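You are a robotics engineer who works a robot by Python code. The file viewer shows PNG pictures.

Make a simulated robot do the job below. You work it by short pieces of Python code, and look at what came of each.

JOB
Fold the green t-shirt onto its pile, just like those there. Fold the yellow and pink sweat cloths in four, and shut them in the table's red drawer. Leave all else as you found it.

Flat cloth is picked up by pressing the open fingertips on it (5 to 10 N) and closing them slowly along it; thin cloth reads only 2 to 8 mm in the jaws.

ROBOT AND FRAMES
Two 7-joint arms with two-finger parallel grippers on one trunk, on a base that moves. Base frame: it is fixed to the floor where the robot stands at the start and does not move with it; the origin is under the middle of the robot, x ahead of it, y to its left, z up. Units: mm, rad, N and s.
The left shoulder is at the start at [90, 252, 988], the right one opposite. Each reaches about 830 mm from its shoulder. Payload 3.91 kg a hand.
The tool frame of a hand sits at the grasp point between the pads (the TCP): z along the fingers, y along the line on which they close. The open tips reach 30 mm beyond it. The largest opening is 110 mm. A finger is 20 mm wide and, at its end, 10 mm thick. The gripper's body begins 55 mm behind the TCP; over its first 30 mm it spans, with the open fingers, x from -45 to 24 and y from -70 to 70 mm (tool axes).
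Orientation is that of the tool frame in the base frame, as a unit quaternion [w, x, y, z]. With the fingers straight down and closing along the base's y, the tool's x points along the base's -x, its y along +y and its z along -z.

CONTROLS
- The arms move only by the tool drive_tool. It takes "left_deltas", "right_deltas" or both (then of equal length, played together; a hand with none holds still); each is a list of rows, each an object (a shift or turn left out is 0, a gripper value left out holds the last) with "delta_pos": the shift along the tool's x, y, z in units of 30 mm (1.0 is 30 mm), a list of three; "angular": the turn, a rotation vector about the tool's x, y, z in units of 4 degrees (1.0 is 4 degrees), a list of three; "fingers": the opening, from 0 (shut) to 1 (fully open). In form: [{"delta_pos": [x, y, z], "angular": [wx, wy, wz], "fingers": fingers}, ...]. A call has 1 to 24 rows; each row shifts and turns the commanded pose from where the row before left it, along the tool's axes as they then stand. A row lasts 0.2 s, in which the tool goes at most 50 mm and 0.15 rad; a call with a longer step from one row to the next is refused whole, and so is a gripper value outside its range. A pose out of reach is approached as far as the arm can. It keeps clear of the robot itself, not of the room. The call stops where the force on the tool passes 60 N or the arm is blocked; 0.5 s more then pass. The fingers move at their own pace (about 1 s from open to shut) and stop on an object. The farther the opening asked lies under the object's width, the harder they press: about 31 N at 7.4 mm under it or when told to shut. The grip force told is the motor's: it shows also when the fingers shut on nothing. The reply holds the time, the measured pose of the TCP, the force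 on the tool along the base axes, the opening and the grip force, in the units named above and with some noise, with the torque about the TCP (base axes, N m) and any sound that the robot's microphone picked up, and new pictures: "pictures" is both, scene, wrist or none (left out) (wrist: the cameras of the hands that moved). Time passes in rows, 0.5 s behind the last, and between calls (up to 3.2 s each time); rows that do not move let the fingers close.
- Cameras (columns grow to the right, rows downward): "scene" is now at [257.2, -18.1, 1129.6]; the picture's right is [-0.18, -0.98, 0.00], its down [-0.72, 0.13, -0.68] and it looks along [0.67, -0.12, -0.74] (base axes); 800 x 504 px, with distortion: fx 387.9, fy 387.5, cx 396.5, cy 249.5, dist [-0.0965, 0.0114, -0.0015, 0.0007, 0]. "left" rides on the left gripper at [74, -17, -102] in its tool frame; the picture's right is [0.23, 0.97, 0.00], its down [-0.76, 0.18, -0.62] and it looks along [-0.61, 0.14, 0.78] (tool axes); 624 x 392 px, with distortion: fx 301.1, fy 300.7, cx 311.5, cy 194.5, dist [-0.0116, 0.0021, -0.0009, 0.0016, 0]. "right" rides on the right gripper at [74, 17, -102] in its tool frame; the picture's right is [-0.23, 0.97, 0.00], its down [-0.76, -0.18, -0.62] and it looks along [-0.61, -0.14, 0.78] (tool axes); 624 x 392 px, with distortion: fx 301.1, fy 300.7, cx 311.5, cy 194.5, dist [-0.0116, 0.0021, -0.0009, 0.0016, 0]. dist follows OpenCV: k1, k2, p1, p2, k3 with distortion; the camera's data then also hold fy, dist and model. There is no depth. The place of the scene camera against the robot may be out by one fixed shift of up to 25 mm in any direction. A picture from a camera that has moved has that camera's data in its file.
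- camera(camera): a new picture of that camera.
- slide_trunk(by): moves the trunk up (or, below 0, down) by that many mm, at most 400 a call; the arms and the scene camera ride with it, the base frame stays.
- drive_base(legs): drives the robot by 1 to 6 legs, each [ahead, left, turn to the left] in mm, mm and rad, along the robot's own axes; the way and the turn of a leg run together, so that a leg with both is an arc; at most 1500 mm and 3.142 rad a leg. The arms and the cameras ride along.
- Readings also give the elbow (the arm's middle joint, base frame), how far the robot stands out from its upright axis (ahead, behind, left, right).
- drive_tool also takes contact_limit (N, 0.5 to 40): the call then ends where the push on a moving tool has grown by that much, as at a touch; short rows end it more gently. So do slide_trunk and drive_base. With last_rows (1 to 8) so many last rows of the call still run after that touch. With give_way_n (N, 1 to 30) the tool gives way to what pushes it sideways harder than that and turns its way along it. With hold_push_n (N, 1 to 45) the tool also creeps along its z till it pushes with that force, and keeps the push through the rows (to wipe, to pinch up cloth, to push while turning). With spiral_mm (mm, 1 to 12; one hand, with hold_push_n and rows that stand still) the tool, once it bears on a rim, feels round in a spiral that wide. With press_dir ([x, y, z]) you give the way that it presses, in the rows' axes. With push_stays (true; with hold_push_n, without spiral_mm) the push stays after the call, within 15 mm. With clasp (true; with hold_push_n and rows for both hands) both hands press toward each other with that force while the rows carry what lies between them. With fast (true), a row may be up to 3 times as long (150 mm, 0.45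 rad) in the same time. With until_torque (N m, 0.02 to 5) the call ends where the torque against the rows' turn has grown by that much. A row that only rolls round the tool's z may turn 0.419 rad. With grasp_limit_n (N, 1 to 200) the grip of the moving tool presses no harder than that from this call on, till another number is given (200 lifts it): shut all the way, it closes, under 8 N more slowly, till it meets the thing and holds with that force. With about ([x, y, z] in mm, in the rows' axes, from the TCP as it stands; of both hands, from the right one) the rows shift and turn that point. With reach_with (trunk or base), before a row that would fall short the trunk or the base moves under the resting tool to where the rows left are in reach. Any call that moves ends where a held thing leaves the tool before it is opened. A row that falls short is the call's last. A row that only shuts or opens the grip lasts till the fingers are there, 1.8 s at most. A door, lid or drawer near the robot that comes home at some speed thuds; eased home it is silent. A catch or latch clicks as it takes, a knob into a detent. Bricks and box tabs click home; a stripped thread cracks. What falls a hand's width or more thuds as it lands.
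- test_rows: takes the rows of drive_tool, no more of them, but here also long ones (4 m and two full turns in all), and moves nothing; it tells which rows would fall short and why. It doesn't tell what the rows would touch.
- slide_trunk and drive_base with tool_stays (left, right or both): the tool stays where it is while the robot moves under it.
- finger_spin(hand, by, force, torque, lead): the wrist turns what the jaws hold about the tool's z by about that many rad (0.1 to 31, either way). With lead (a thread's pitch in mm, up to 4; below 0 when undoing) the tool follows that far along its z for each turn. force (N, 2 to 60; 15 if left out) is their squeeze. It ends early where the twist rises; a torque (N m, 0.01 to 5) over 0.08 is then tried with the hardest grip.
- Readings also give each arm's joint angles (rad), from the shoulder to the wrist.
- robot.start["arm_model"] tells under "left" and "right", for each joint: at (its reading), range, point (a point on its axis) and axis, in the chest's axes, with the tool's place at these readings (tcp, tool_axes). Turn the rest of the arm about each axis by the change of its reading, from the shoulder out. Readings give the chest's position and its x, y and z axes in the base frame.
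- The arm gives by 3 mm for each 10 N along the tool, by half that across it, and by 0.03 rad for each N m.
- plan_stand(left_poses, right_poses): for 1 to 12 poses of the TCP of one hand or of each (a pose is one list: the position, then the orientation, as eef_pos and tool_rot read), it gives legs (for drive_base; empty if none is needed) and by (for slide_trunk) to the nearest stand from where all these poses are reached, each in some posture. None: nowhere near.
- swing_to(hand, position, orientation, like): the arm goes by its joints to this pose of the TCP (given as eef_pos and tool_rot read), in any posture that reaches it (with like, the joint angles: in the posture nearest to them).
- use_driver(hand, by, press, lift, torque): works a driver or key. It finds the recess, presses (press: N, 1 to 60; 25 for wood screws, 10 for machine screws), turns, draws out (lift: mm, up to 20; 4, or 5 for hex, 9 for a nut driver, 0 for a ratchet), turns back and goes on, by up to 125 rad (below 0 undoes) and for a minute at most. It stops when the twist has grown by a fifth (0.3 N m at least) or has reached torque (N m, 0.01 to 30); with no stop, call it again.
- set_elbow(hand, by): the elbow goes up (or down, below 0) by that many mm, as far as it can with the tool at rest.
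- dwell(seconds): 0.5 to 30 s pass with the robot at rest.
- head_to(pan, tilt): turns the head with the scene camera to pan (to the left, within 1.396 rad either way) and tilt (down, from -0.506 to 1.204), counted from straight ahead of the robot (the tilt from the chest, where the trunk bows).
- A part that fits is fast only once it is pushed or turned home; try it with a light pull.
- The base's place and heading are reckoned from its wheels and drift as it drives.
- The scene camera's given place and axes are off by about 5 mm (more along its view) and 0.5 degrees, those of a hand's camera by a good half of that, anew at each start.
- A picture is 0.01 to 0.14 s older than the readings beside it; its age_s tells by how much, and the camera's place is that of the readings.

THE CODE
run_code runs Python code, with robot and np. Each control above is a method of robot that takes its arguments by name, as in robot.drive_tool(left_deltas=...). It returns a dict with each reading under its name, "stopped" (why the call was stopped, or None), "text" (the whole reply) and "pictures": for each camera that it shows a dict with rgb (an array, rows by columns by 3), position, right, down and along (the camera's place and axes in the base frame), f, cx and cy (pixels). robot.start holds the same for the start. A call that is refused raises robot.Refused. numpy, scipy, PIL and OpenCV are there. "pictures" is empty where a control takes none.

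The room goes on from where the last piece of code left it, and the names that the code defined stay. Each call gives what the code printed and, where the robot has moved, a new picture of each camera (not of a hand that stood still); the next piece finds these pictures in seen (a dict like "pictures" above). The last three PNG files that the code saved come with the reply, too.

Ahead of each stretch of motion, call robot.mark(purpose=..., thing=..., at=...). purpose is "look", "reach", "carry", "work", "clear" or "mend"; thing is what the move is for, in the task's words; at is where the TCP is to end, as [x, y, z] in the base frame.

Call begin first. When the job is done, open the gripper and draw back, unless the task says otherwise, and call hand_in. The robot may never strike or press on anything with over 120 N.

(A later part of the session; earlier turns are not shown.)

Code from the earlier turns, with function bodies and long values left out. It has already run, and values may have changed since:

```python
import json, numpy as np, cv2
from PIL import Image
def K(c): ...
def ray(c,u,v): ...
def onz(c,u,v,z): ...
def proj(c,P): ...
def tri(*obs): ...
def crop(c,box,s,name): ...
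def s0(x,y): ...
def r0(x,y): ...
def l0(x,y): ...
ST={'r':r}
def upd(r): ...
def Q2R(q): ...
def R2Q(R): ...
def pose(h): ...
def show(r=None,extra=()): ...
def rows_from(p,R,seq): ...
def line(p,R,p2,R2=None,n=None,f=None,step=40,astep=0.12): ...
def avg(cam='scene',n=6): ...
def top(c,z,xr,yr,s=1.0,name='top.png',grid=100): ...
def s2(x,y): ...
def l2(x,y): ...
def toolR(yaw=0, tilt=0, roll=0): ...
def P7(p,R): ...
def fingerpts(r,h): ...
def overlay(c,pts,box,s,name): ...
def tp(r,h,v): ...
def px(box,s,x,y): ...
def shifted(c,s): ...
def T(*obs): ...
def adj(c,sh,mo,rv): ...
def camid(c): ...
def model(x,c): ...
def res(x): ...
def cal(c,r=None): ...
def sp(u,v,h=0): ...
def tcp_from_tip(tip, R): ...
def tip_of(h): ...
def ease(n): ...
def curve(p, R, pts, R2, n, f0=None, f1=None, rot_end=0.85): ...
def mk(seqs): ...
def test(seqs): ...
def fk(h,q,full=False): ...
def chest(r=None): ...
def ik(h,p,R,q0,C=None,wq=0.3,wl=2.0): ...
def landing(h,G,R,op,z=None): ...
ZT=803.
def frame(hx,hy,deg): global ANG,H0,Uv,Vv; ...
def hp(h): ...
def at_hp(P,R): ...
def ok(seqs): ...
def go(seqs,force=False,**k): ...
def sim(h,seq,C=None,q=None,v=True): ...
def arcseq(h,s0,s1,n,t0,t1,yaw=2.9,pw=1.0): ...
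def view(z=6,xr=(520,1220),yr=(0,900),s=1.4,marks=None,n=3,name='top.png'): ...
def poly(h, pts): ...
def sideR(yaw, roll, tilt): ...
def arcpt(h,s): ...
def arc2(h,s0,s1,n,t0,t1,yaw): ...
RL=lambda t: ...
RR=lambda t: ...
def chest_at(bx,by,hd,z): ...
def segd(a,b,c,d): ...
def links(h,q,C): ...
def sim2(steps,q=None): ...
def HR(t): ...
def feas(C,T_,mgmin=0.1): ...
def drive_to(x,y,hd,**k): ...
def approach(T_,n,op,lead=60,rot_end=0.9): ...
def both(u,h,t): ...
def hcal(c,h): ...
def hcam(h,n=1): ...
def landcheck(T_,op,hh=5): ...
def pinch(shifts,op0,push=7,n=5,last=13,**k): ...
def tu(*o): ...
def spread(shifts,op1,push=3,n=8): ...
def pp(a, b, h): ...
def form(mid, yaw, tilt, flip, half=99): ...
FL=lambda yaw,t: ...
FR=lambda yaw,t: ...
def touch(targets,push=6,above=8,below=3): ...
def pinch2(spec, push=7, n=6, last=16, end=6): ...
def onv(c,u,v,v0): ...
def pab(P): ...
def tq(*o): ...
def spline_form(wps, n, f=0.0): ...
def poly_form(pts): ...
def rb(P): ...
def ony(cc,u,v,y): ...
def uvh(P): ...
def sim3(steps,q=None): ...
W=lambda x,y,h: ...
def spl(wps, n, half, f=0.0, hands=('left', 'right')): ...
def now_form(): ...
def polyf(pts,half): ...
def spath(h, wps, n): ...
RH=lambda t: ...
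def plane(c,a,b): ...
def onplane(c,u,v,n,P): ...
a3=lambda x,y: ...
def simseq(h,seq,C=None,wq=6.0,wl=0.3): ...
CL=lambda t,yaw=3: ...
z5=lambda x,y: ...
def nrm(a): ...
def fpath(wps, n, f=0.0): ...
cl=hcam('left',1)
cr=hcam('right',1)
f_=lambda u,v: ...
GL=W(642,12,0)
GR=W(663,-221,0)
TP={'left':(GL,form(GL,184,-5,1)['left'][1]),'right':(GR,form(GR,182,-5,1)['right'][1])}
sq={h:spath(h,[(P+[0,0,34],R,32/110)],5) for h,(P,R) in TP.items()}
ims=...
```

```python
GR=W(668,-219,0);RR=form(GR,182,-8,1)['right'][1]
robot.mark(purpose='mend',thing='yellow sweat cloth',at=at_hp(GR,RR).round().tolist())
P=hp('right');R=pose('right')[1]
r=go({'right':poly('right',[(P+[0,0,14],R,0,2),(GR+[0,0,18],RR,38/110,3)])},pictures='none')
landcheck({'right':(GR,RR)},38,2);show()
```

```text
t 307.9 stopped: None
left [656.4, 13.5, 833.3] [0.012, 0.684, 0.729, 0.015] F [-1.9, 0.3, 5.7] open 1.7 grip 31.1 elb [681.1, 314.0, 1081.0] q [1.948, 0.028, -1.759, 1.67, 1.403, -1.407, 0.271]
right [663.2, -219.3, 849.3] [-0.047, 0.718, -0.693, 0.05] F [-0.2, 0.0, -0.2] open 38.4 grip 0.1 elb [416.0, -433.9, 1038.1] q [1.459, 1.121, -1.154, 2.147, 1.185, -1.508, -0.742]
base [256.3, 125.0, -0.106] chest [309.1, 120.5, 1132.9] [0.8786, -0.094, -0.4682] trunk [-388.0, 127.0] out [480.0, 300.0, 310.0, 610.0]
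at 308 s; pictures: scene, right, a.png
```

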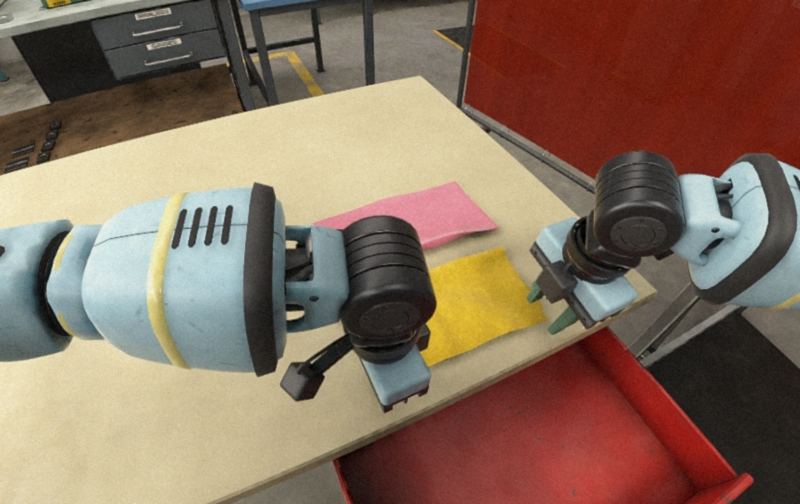

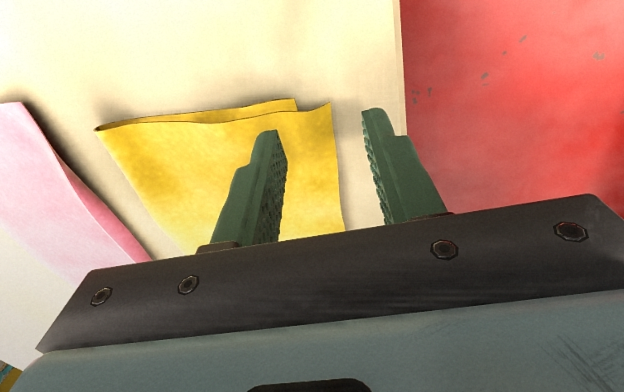

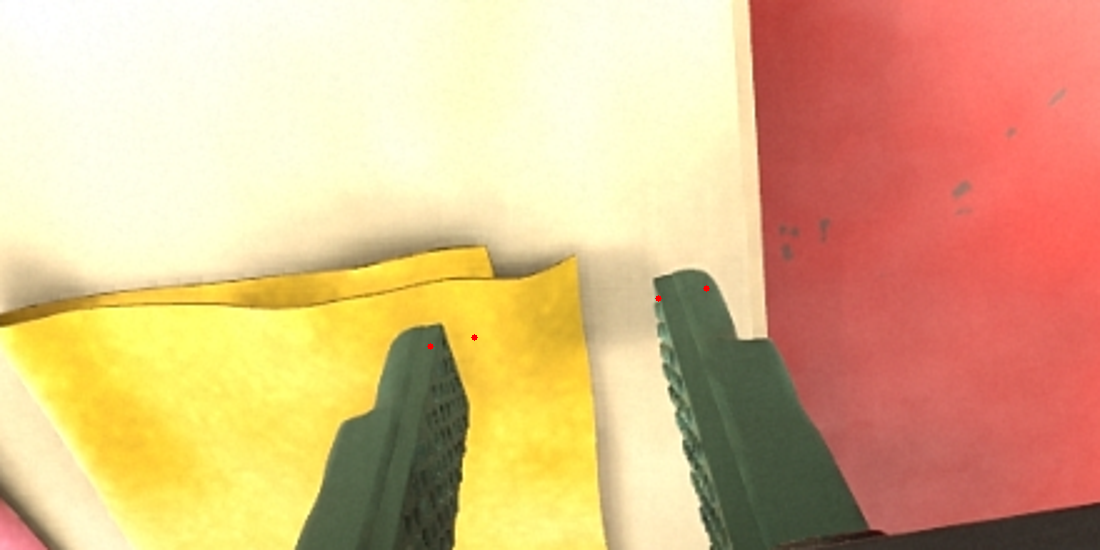

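```python
r=touch({'right':(GR+[2,-1,0],RR)},push=7,above=8,below=3)
r=pinch2({'right':(nrm(2),form(GR,182,-7,1)['right'][1])},push=7,n=5,last=13,end=4)
show();print(hp('left'),hp('right'))
crop(avg('right',2),(160,40,480,220),3.5,'a.png')
```

```text
{'right': (array([ 670.5, -219.8,    3.2]), [-2.2, 0.6, 6.5])}
t 312.6 stopped: None
left [655.9, 13.7, 833.8] [0.011, 0.684, 0.729, 0.016] F [-0.6, 0.1, 1.0] open 1.7 grip 31.1 elb [681.1, 313.2, 1081.0] q [1.948, 0.028, -1.758, 1.672, 1.405, -1.41, 0.272]
right [684.8, -219.7, 834.4] [-0.047, 0.717, -0.695, 0.043] F [-2.4, -0.5, 6.4] open 3.0 grip 5.2 elb [428.9, -425.0, 1027.0] q [1.452, 1.063, -1.159, 2.046, 1.175, -1.492, -0.785]
base [256.3, 125.0, -0.106] chest [308.9, 120.7, 1132.9] [0.8787, -0.0941, -0.468] trunk [-388.0, 127.0] out [510.0, 300.0, 310.0, 600.0]
[657.03815104  13.948481   803.82262738] [ 688.60530019 -219.47142789  804.64319498]
at 313 s; pictures: scene, right, a.png
```

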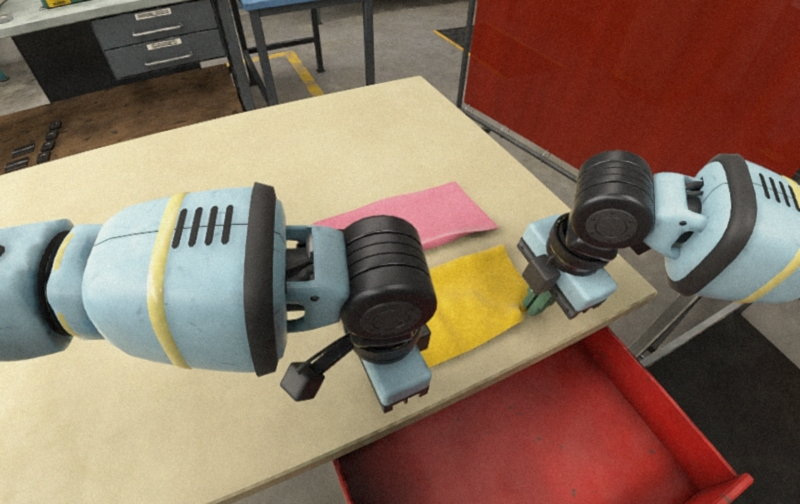

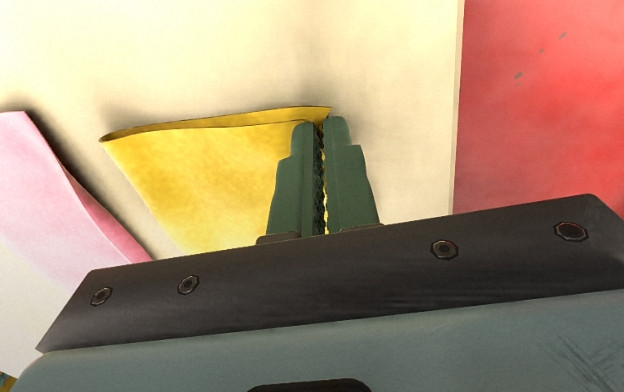

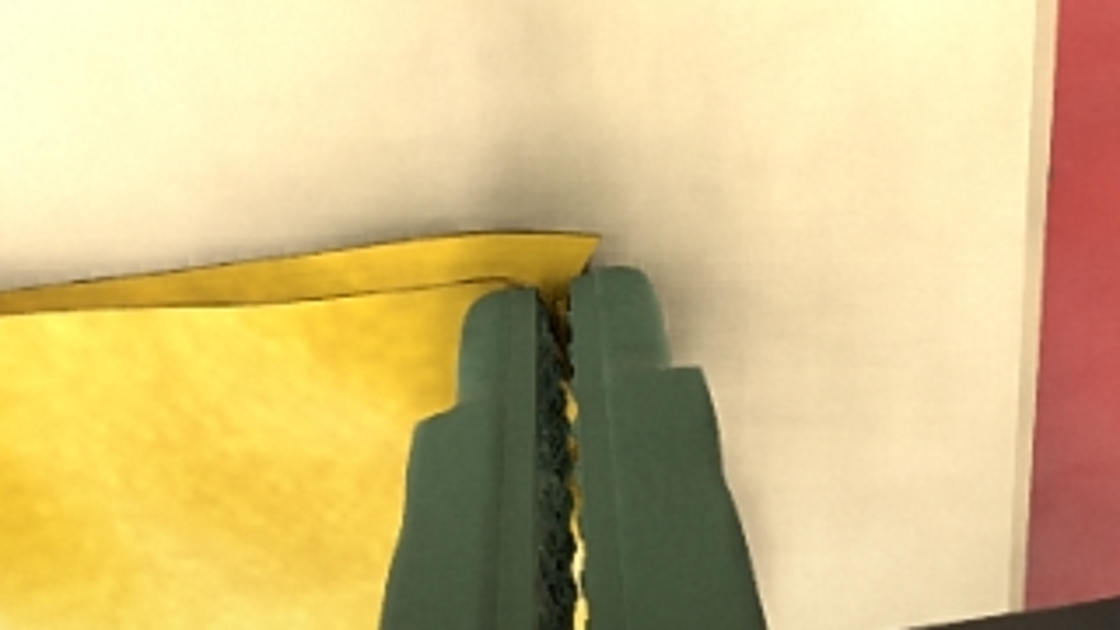

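```python
robot.mark(purpose='mend',thing='yellow sweat cloth',at=[740,-220,905])
PL0,PR0=hp('left'),hp('right')
Rt=lambda h,t:form(PL0,184 if h=='left' else 183,t,1)[h][1]
sq={'left':spath('left',[(W(668,15,32),Rt('left',-8),0),(W(712,17,74),Rt('left',-12),0)],6),'right':spath('right',[(W(696,-221,32),Rt('right',-9),0),(W(736,-220,74),Rt('right',-12),0)],6)}
r=go(sq,pictures='none');show()
cl=hcam('left',1);cr=hcam('right',1)
```

```text
t 314.4 stopped: None
left [706.5, 16.5, 906.2] [0.071, 0.678, 0.727, 0.074] F [-0.2, 0.1, 0.1] open 1.7 grip 30.6 elb [684.0, 320.0, 1133.2] q [2.101, 0.047, -1.705, 1.669, 1.398, -1.482, 0.246]
right [729.5, -220.7, 903.2] [-0.076, 0.723, -0.683, 0.07] F [-0.9, 0.2, -0.3] open 2.6 grip 3.9 elb [455.0, -416.9, 1043.0] q [1.58, 1.007, -1.077, 1.979, 1.236, -1.583, -0.852]
base [256.3, 125.0, -0.106] chest [309.5, 120.3, 1132.4] [0.8782, -0.0939, -0.469] trunk [-388.0, 127.0] out [550.0, 300.0, 310.0, 600.0]
at 315 s; pictures: scene, right, left
```

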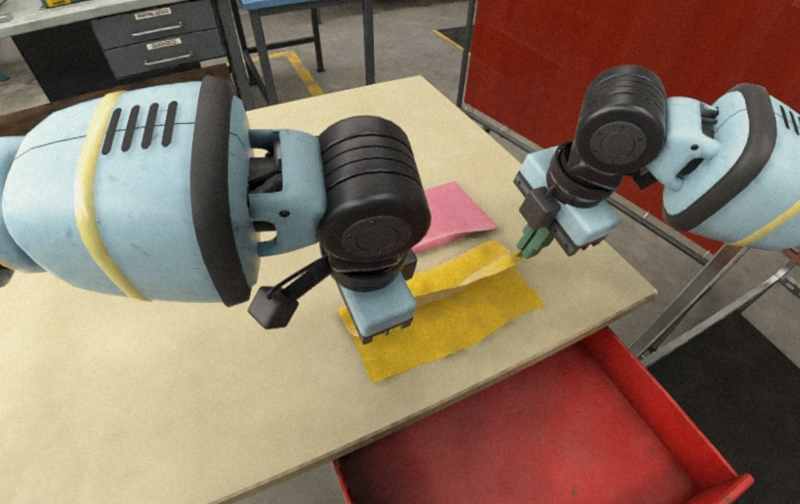

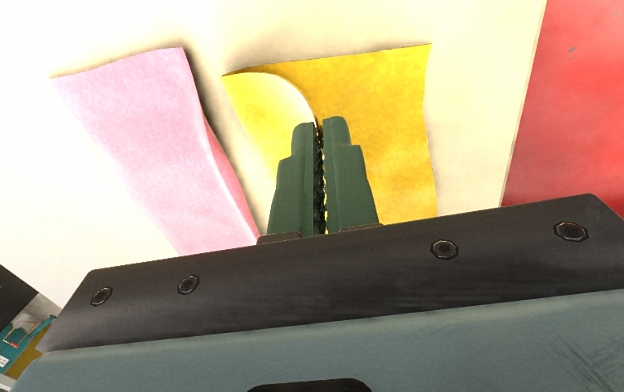

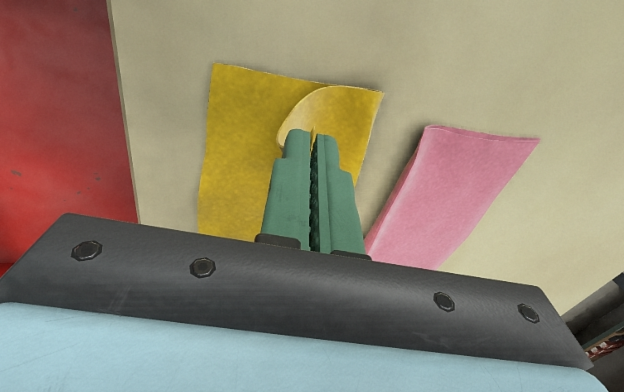

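```python
c=cal(avg(n=3))
print('L lower',onz(cl,213,63,ZT+2).round(),'fold',onz(cl,384,92,ZT+6).round(),'scene',onz(c,373,382,ZT+2).round())
print('R lower',onz(cr,431,43,ZT+2).round(),'fold',onz(cr,222,75,ZT+6).round(),'scene',onz(c,543,305,ZT+2).round(),onz(c,497,239,ZT+6).round())
print([onz(c,u,v,ZT+2).round() for u,v in[(400,374),(440,359),(470,345),(500,326),(520,315)]])
print(hp('left'),hp('right'));crop(c,(320,200,600,410),3.5,'s.png')
```

```text
L lower [664.  25. 805.] fold [780.  34. 809.] scene [667.  24. 805.]
R lower [ 682. -240.  805.] fold [ 817. -238.  809.] scene [ 683. -232.  805.] [ 813. -235.  809.]
[array([665., -10., 805.]), array([665., -63., 805.]), array([ 668., -108.,  805.]), array([ 677., -158.,  805.]), array([ 682., -193.,  805.])]
[712.61510618  16.84003184 876.83182241] [ 735.65173208 -220.2716746   873.84062791]
at 315 s; pictures: s.png
```

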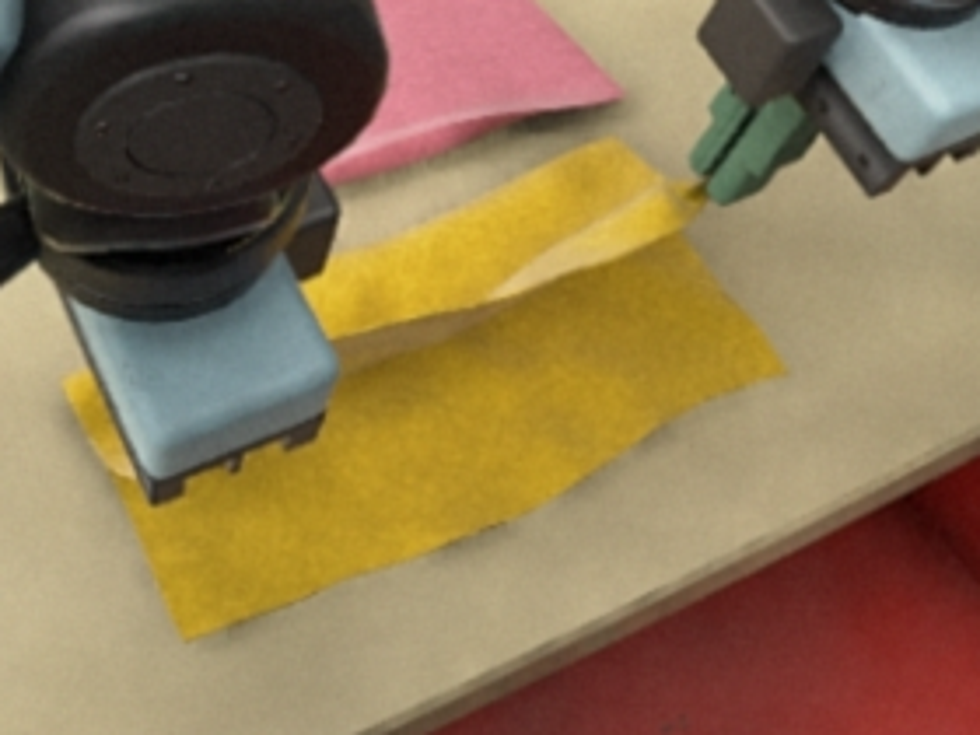

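```python
robot.mark(purpose='mend',thing='yellow sweat cloth',at=[684,-222,840])
sq={'left':spath('left',[(W(760,20,112),Rt('left',-14),0),(W(808,22,121),Rt('left',-15),0)],5),'right':spath('right',[(W(770,-218,100),Rt('right',-14),0),(W(812,-216,110),Rt('right',-15),0)],5)}
def chain(h,seq,wps,n):
    # go on from the end of seq
    r0=ST['r'];p,R,f=seq[-1];r1=dict(r0);r1[h+'_eef_pos']=list(p);q=R.as_quat();r1[h+'_tool_rot']=[q[3],q[0],q[1],q[2]];r1[h+'_opening']=(f or 0)*110
    ST['r']=r1
    try: return seq+spath(h,wps,n)
    finally: ST['r']=r0
sq['left']=chain('left',sq['left'],[(W(775,20,98),Rt('left',-22),0),(W(732,17,56),Rt('left',-29),0),(W(690,14,13),Rt('left',-35),0)],10)
sq['right']=chain('right',sq['right'],[(W(780,-218,92),Rt('right',-22),0),(W(740,-221,54),Rt('right',-29),0),(W(698,-224,13),Rt('right',-35),0)],10)
r=go(sq,pictures='none');show()
cl=hcam('left',1);cr=hcam('right',1)
ims=[np.array(Image.fromarray(x['rgb']).crop((160,40,480,220)).resize((1120,630),Image.BICUBIC)) for x in(cl,cr)]
Image.fromarray(np.vstack(ims)).save('a.png');print(hp('left'),hp('right'))
```

```text
t 318.1 stopped: None
left [672.9, 12.7, 840.3] [0.206, 0.649, 0.698, 0.221] F [-0.2, -0.1, 0.1] open 1.7 grip 30.9 elb [673.0, 270.9, 1107.9] q [2.04, -0.108, -1.951, 1.824, 0.944, -1.569, 0.66]
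right [681.3, -223.9, 840.7] [-0.215, 0.691, -0.657, 0.209] F [-1.1, 0.2, -1.8] open 2.6 grip 4.7 elb [362.0, -450.0, 1041.2] q [1.237, 1.265, -1.131, 2.304, 0.656, -1.094, -0.569]
base [256.3, 125.0, -0.106] chest [309.4, 120.3, 1133.6] [0.8789, -0.094, -0.4677] trunk [-388.0, 127.0] out [480.0, 300.0, 310.0, 630.0]
[690.13850184  13.93423249 815.77836212] [ 698.45697933 -223.22422856  816.09956518]
at 318 s; pictures: scene, right, left, a.png
```

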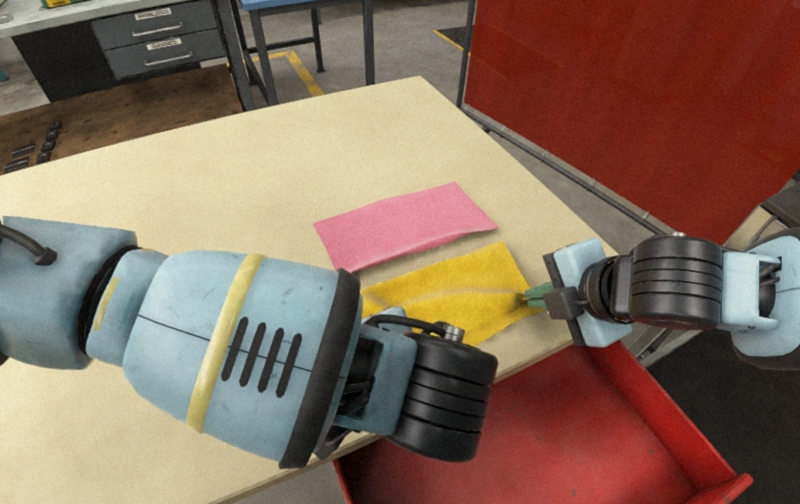

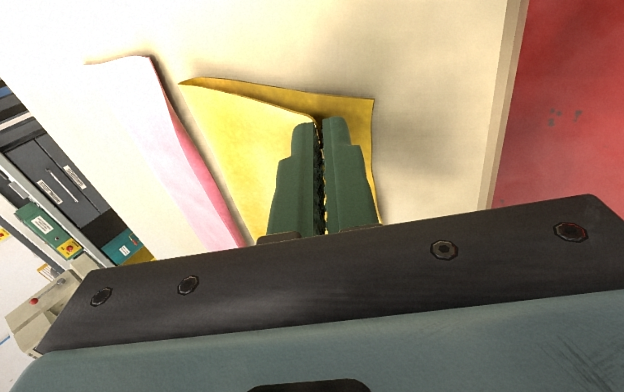

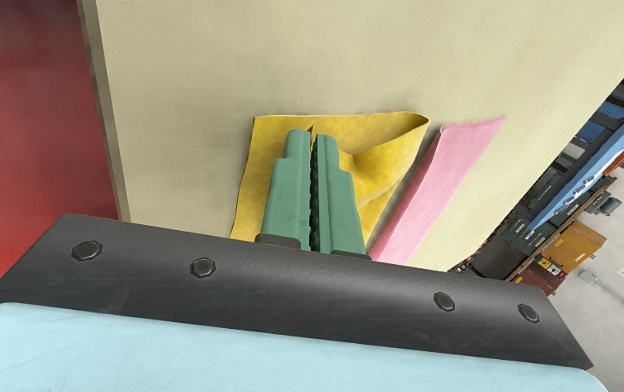

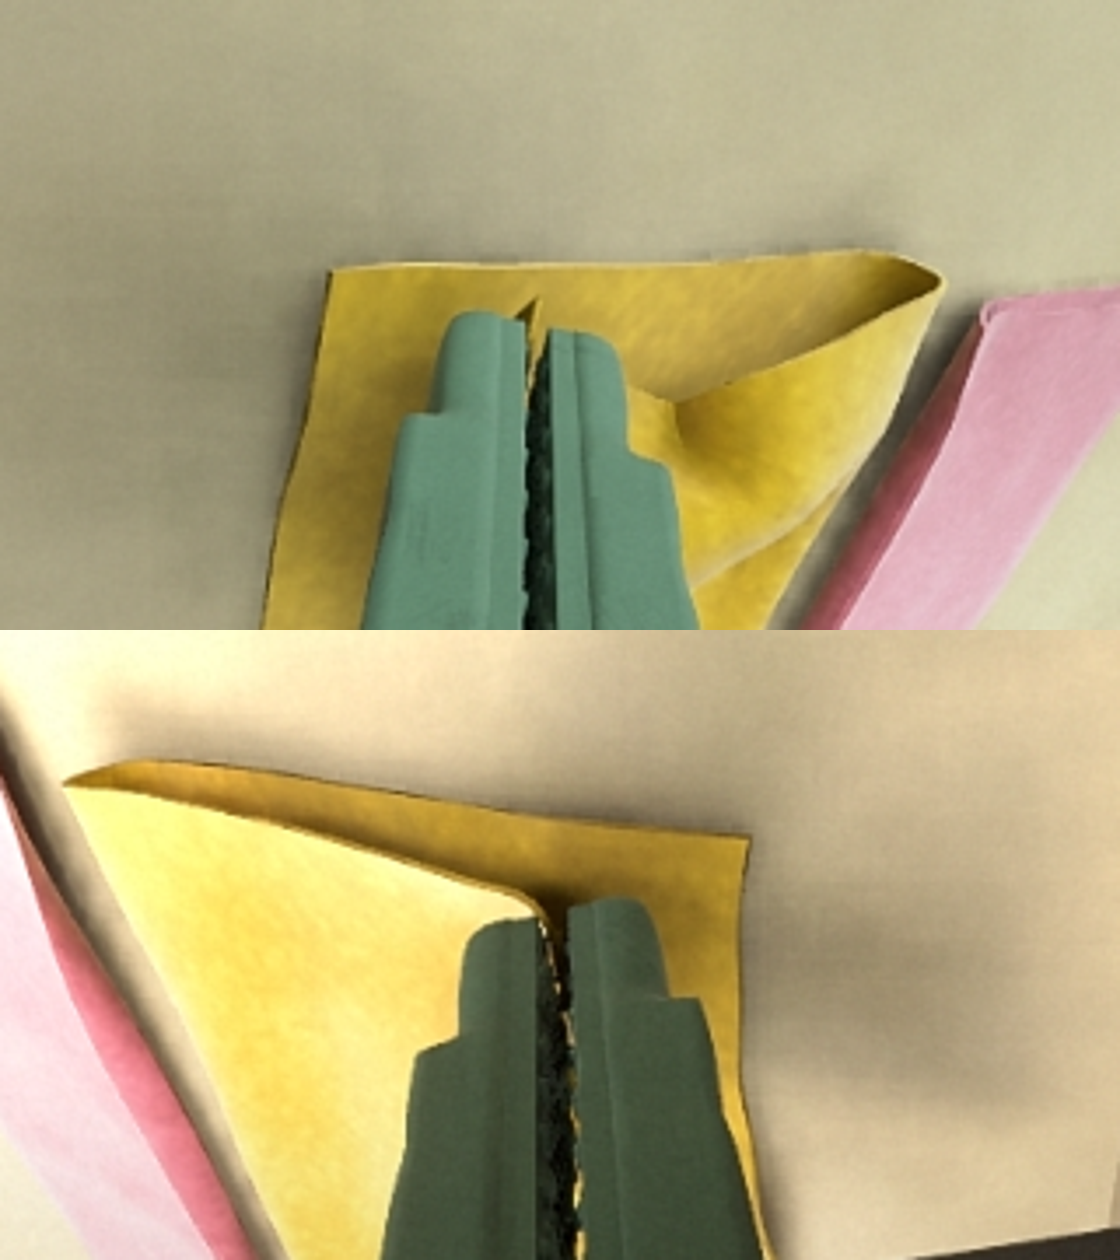

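```python
c=cal(avg(n=4));crop(c,(330,210,590,390),4,'s.png')
print('L lower',onz(cl,160+329/3.5,40+270/3.5,ZT+2).round(),'fold',[onz(cl,160+944/3.5,40+282/3.5,ZT+hh).round() for hh in(6,15)],'kink',[onz(cl,160+672/3.5,40+402/3.5,ZT+hh).round() for hh in(4,15,25)])
print('R lower',onz(cr,160+750/3.5,40+(838-630)/3.5,ZT+2).round(),'fold',onz(cr,160+62/3.5,40+(785-630)/3.5,ZT+8).round())
crop(hcam('left',3),(220,90,460,260),4.5,'l.png')
```

```text
L lower [664.  26. 805.] fold [array([804.,  25., 809.]), array([787.,  30., 818.])] kink [array([738.,   1., 807.]), array([724.,   9., 818.]), array([710.,  17., 828.])]
R lower [ 675. -241.  805.] fold [ 817. -242.  811.]
at 318 s; pictures: s.png, l.png
```

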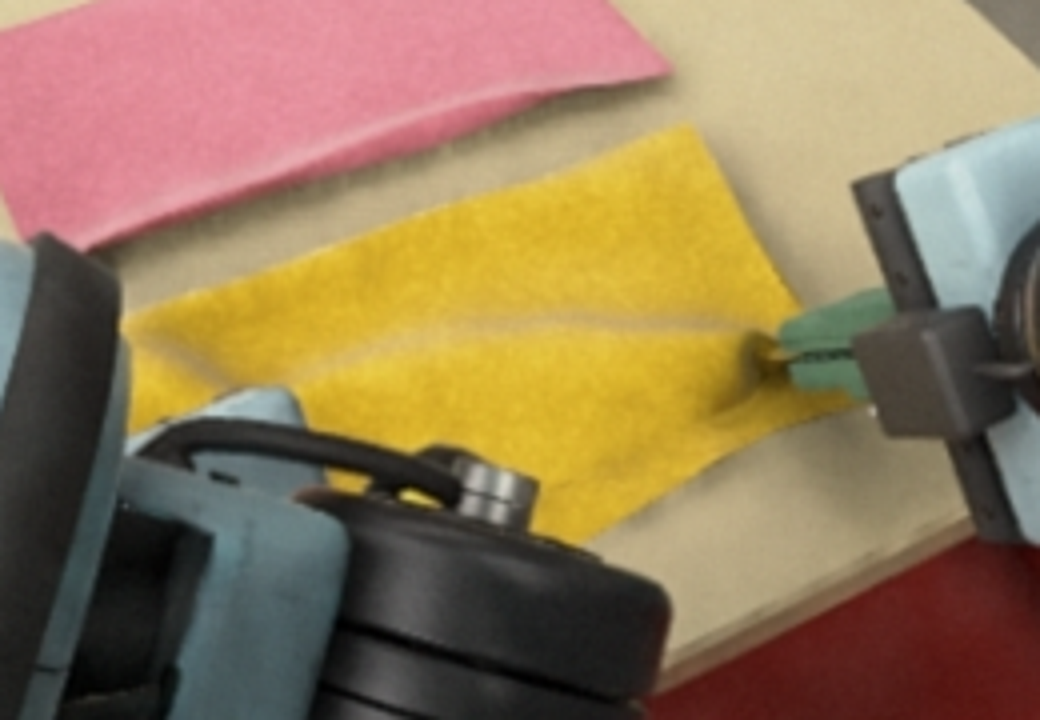

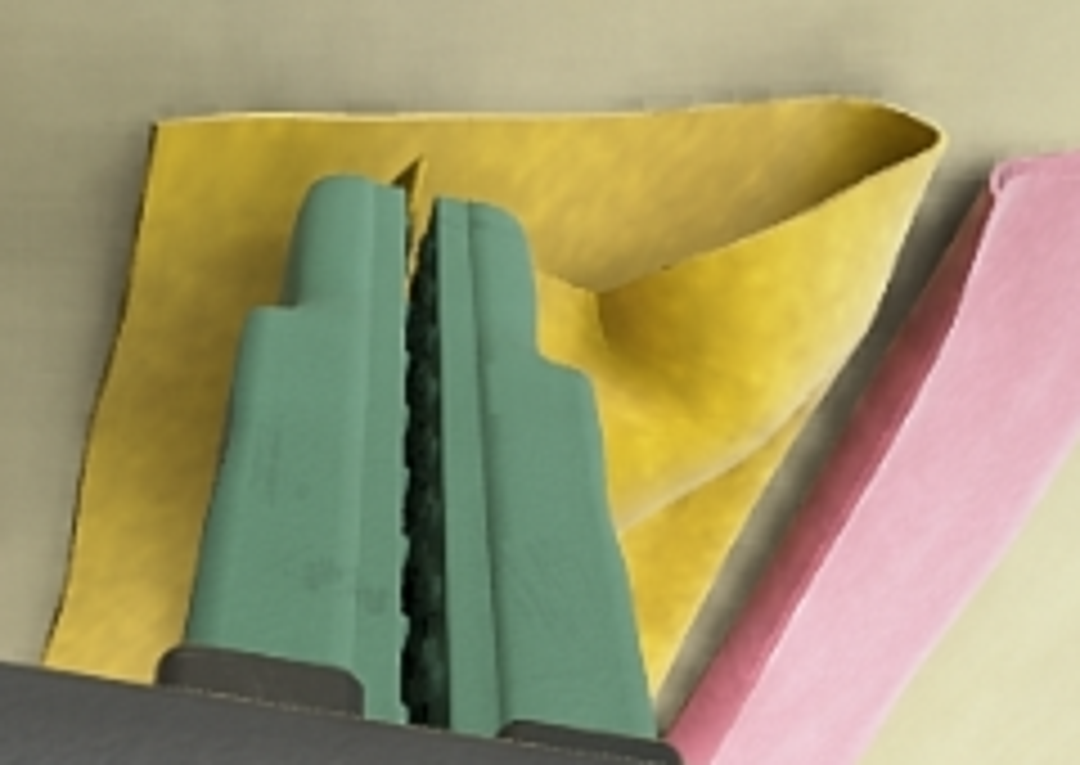

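```python
robot.mark(purpose='clear',thing='yellow sweat cloth',at=[690,-222,925])
sq={}
for h,d in(('left',[-4,3,0]),('right',[-3,0,0])):
    P=hp(h)+d;R=pose(h)[1];z=R.apply([0,0,1]);y=R.apply([0,1,0]);y=y*np.sign(y[2])
    sq[h]=poly(h,[(P+y*9,R,22/110,3),(P+y*9-z*20,Rt(h,-32),26/110,2),(P+y*9-z*32+[0,0,25],Rt(h,-24),30/110,2)])
sq['left']=chain('left',sq['left'],[(W(665,110,105),Rt('left',-15),34/110),(W(640,380,110),Rt('left',-8),38/110)],12)
sq['right']=chain('right',sq['right'],[(W(700,-215,92),form(PL0,200,-12,1)['right'][1],36/110)],4)
sq['right']+=[sq['right'][-1]]*8
r=go(sq,pictures='none');show()
c=cal(avg(n=4));crop(c,(330,190,590,400),4,'s.png');top(c,ZT+4,(600,1000),(-300,100),2.4,'top.png',50)
```

```text
t 322.4 stopped: None
left [637.1, 379.7, 943.0] [0.048, 0.683, 0.727, 0.05] F [-0.2, -0.2, 0.2] open 38.7 grip 0.1 elb [503.0, 667.9, 1134.1] q [2.173, 1.302, -1.662, 2.51, 1.468, -1.531, -0.192]
right [694.5, -218.7, 924.4] [-0.088, 0.814, -0.571, 0.058] F [-0.6, -0.6, -0.2] open 35.6 grip 0.1 elb [429.1, -434.0, 1058.9] q [1.59, 1.108, -1.054, 2.1, 1.349, -1.56, -1.107]
base [256.3, 125.0, -0.106] chest [309.7, 120.0, 1132.8] [0.8783, -0.0939, -0.4688] trunk [-388.0, 127.0] out [520.0, 300.0, 630.0, 610.0]
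at 322 s; pictures: scene, right, left, s.png, top.png
```

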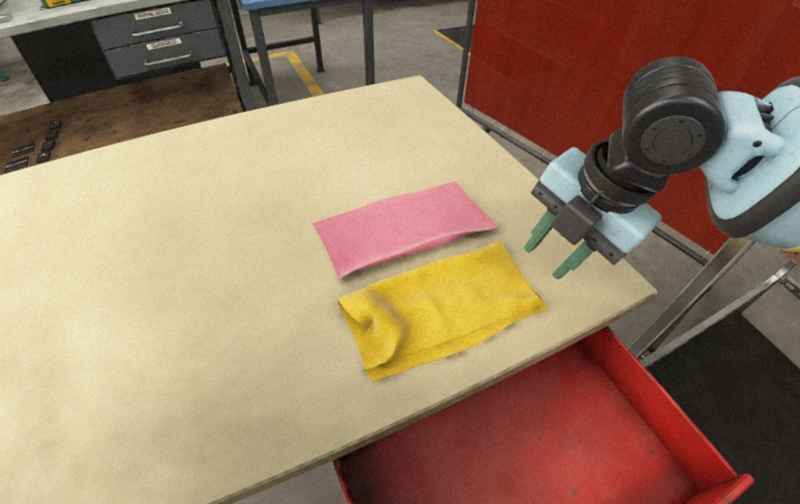

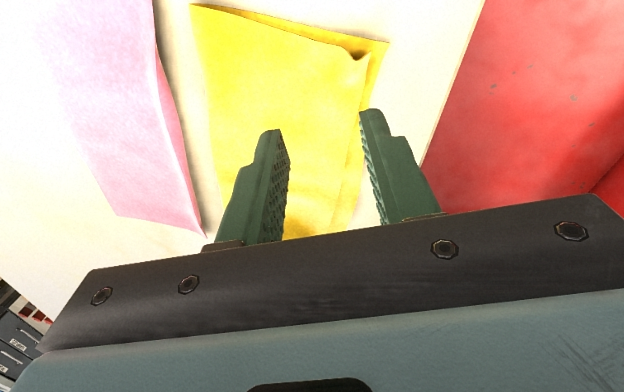

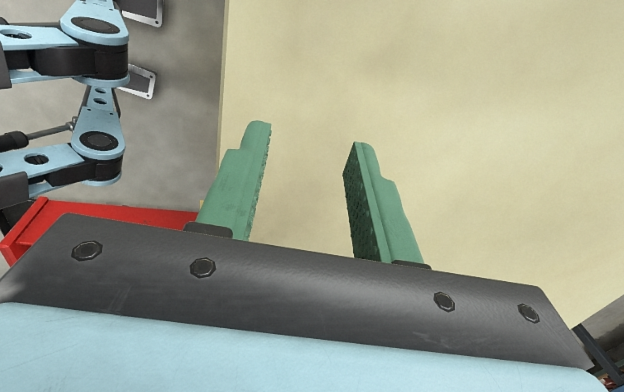

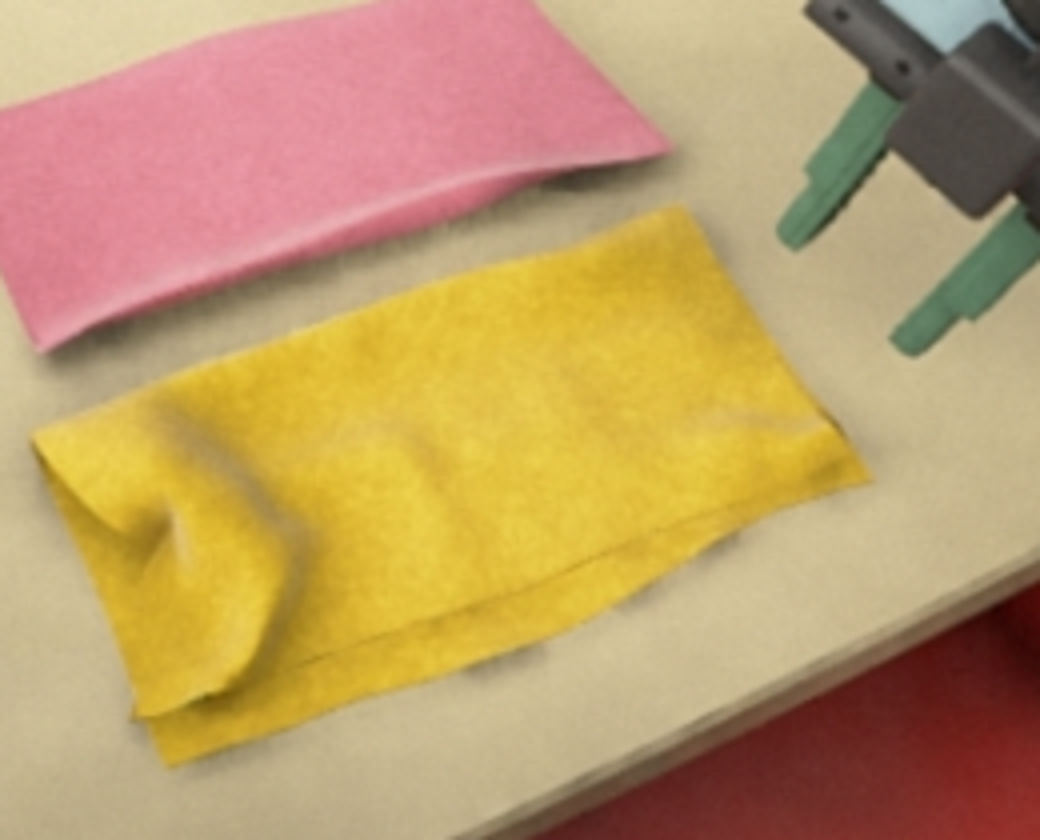

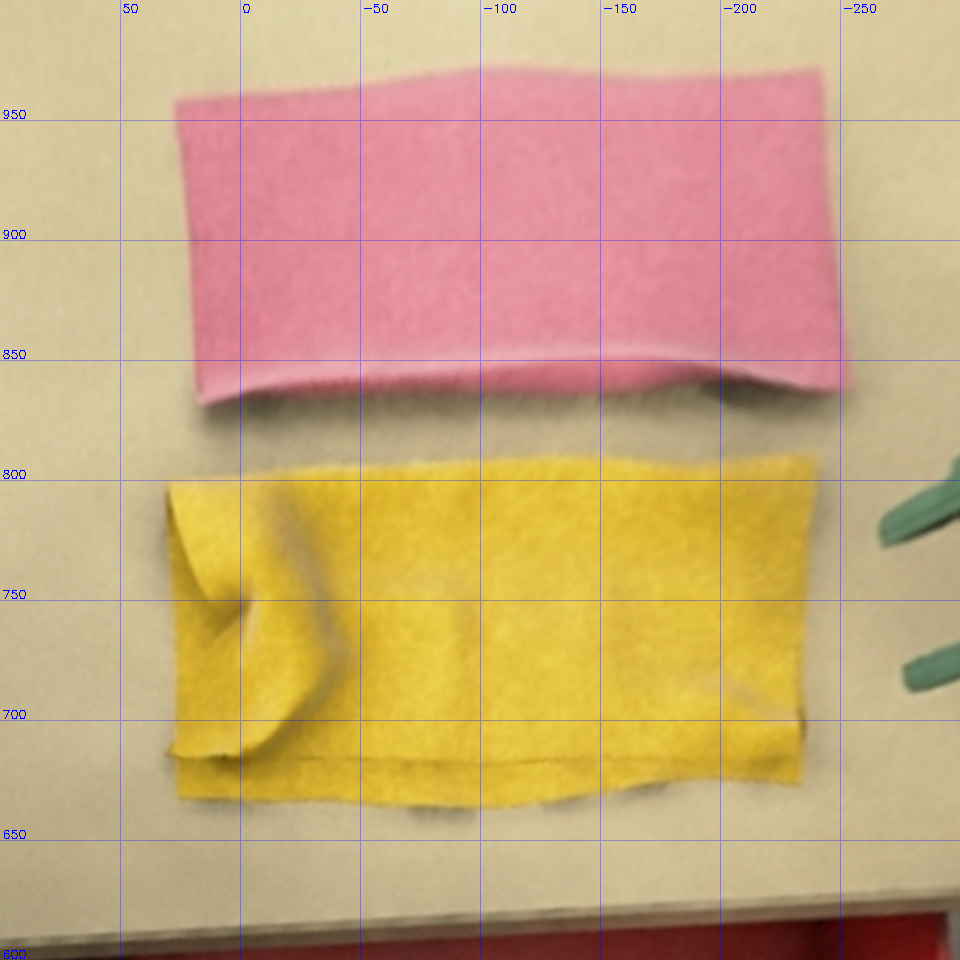

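```python
robot.mark(purpose='mend',thing='yellow sweat cloth',at=[738,-62,880])
c0=c
sq={'right':spath('right',[(W(722,-130,85),sideR(3,60,3),20/110),(W(738,-62,48),CL(4,0),0)],16)}
simseq('right',sq['right'][3::4])
r=go(sq,pictures='none');show()
cr=hcam('right',2);crop(cr,(280,0,624,260),3,'r.png')
```

```text
[ 708. -170.  923.] 0 0.3 [ 1.6  0.9 -1.1  2.   1.3 -1.7 -0.6] [ 484. -400. 1043.]
[ 723. -120.  916.] 0 0.19 [ 1.6  0.7 -1.1  1.9  1.3 -1.8  0. ] [ 530. -355. 1028.]
[733. -83. 899.] 0 0.17 [ 1.6  0.6 -1.1  1.8  1.3 -1.8  0.6] [ 548. -324. 1007.]
[738. -64. 881.] 0 0.19 [ 1.5  0.5 -1.1  1.8  1.2 -1.8  1. ] [ 550. -308.  988.]
t 326.0 stopped: None
left [637.2, 379.8, 943.0] [0.048, 0.682, 0.728, 0.052] F [0.0, -0.3, 0.4] open 38.7 grip 0.0 elb [503.2, 667.1, 1133.9] q [2.173, 1.3, -1.662, 2.51, 1.466, -1.531, -0.188]
right [738.0, -63.6, 880.6] [-0.001, 0.002, 0.999, 0.032] F [-0.2, -0.3, 0.4] open 0.0 grip 24.3 elb [553.9, -315.0, 1006.9] q [1.611, 0.565, -1.148, 1.801, 1.272, -1.756, 1.019]
base [256.3, 125.0, -0.106] chest [309.5, 120.3, 1133.1] [0.8786, -0.094, -0.4683] trunk [-388.0, 127.0] out [540.0, 300.0, 630.0, 480.0]
at 326 s; pictures: scene, right, r.png
```

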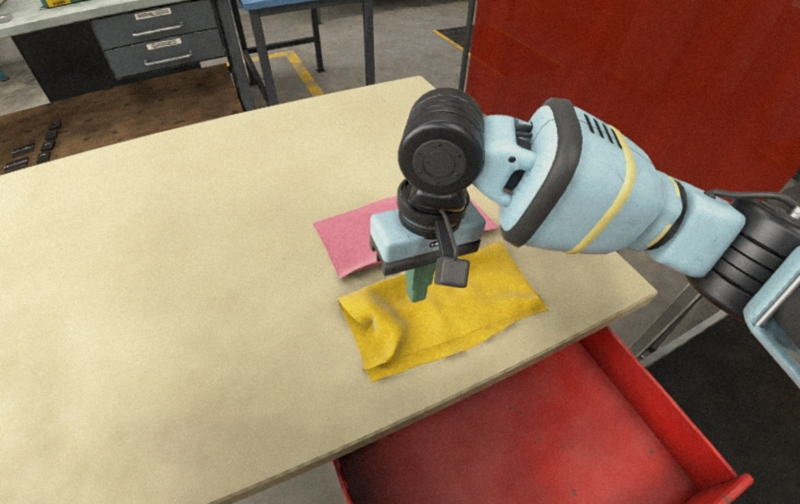

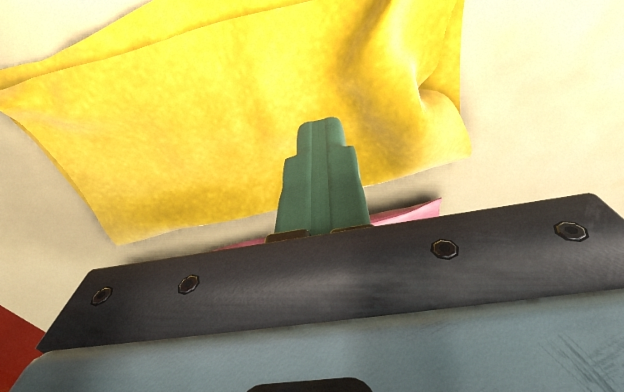

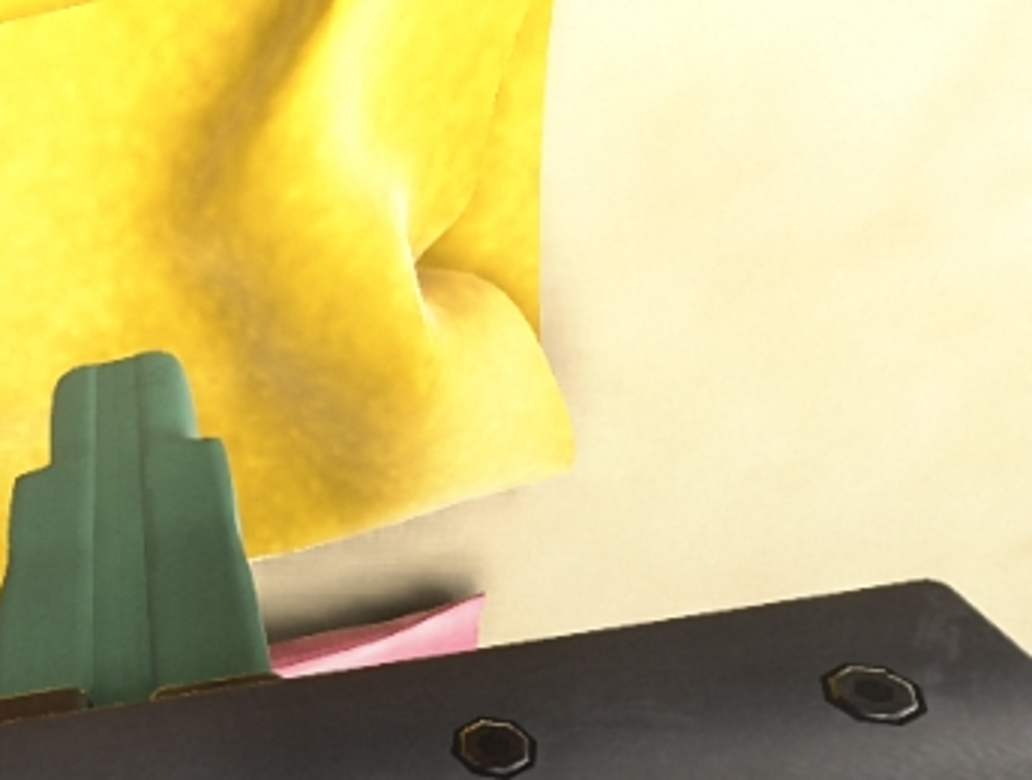

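```python
r=touch({'right':(W(740,-54,3),CL(3,0))},push=3,above=10,below=3)
r=spread({'right':[0,44,2.3]},88,push=3,n=8)
show();print(hp('right'))
cr=hcam('right',2);crop(cr,(200,0,624,260),2.5,'r.png')
c=cal(avg(n=4));crop(c,(310,220,510,400),5,'s.png')
```

```text
{'right': (array([739.8, -54.2,   1.7]), [0.1, -0.6, 2.8])}
t 332.1 stopped: None
left [637.0, 379.7, 943.1] [0.048, 0.682, 0.728, 0.052] F [-0.3, 0.0, 0.3] open 38.7 grip 0.0 elb [503.2, 666.9, 1136.9] q [2.201, 1.3, -1.696, 2.51, 1.466, -1.52, -0.188]
right [739.8, -12.1, 836.7] [0.003, -0.003, 1.0, 0.024] F [0.1, -0.9, 2.5] open 88.0 grip 0.3 elb [569.0, -275.0, 985.9] q [1.571, 0.433, -1.234, 1.723, 1.166, -1.698, 1.066]
base [256.3, 125.0, -0.106] chest [309.0, 120.1, 1133.7] [0.879, -0.0941, -0.4675] trunk [-388.0, 126.0] out [540.0, 300.0, 630.0, 440.0]
[739.97557571 -10.66031517 806.73507916]
at 332 s; pictures: scene, right, r.png, s.png
```

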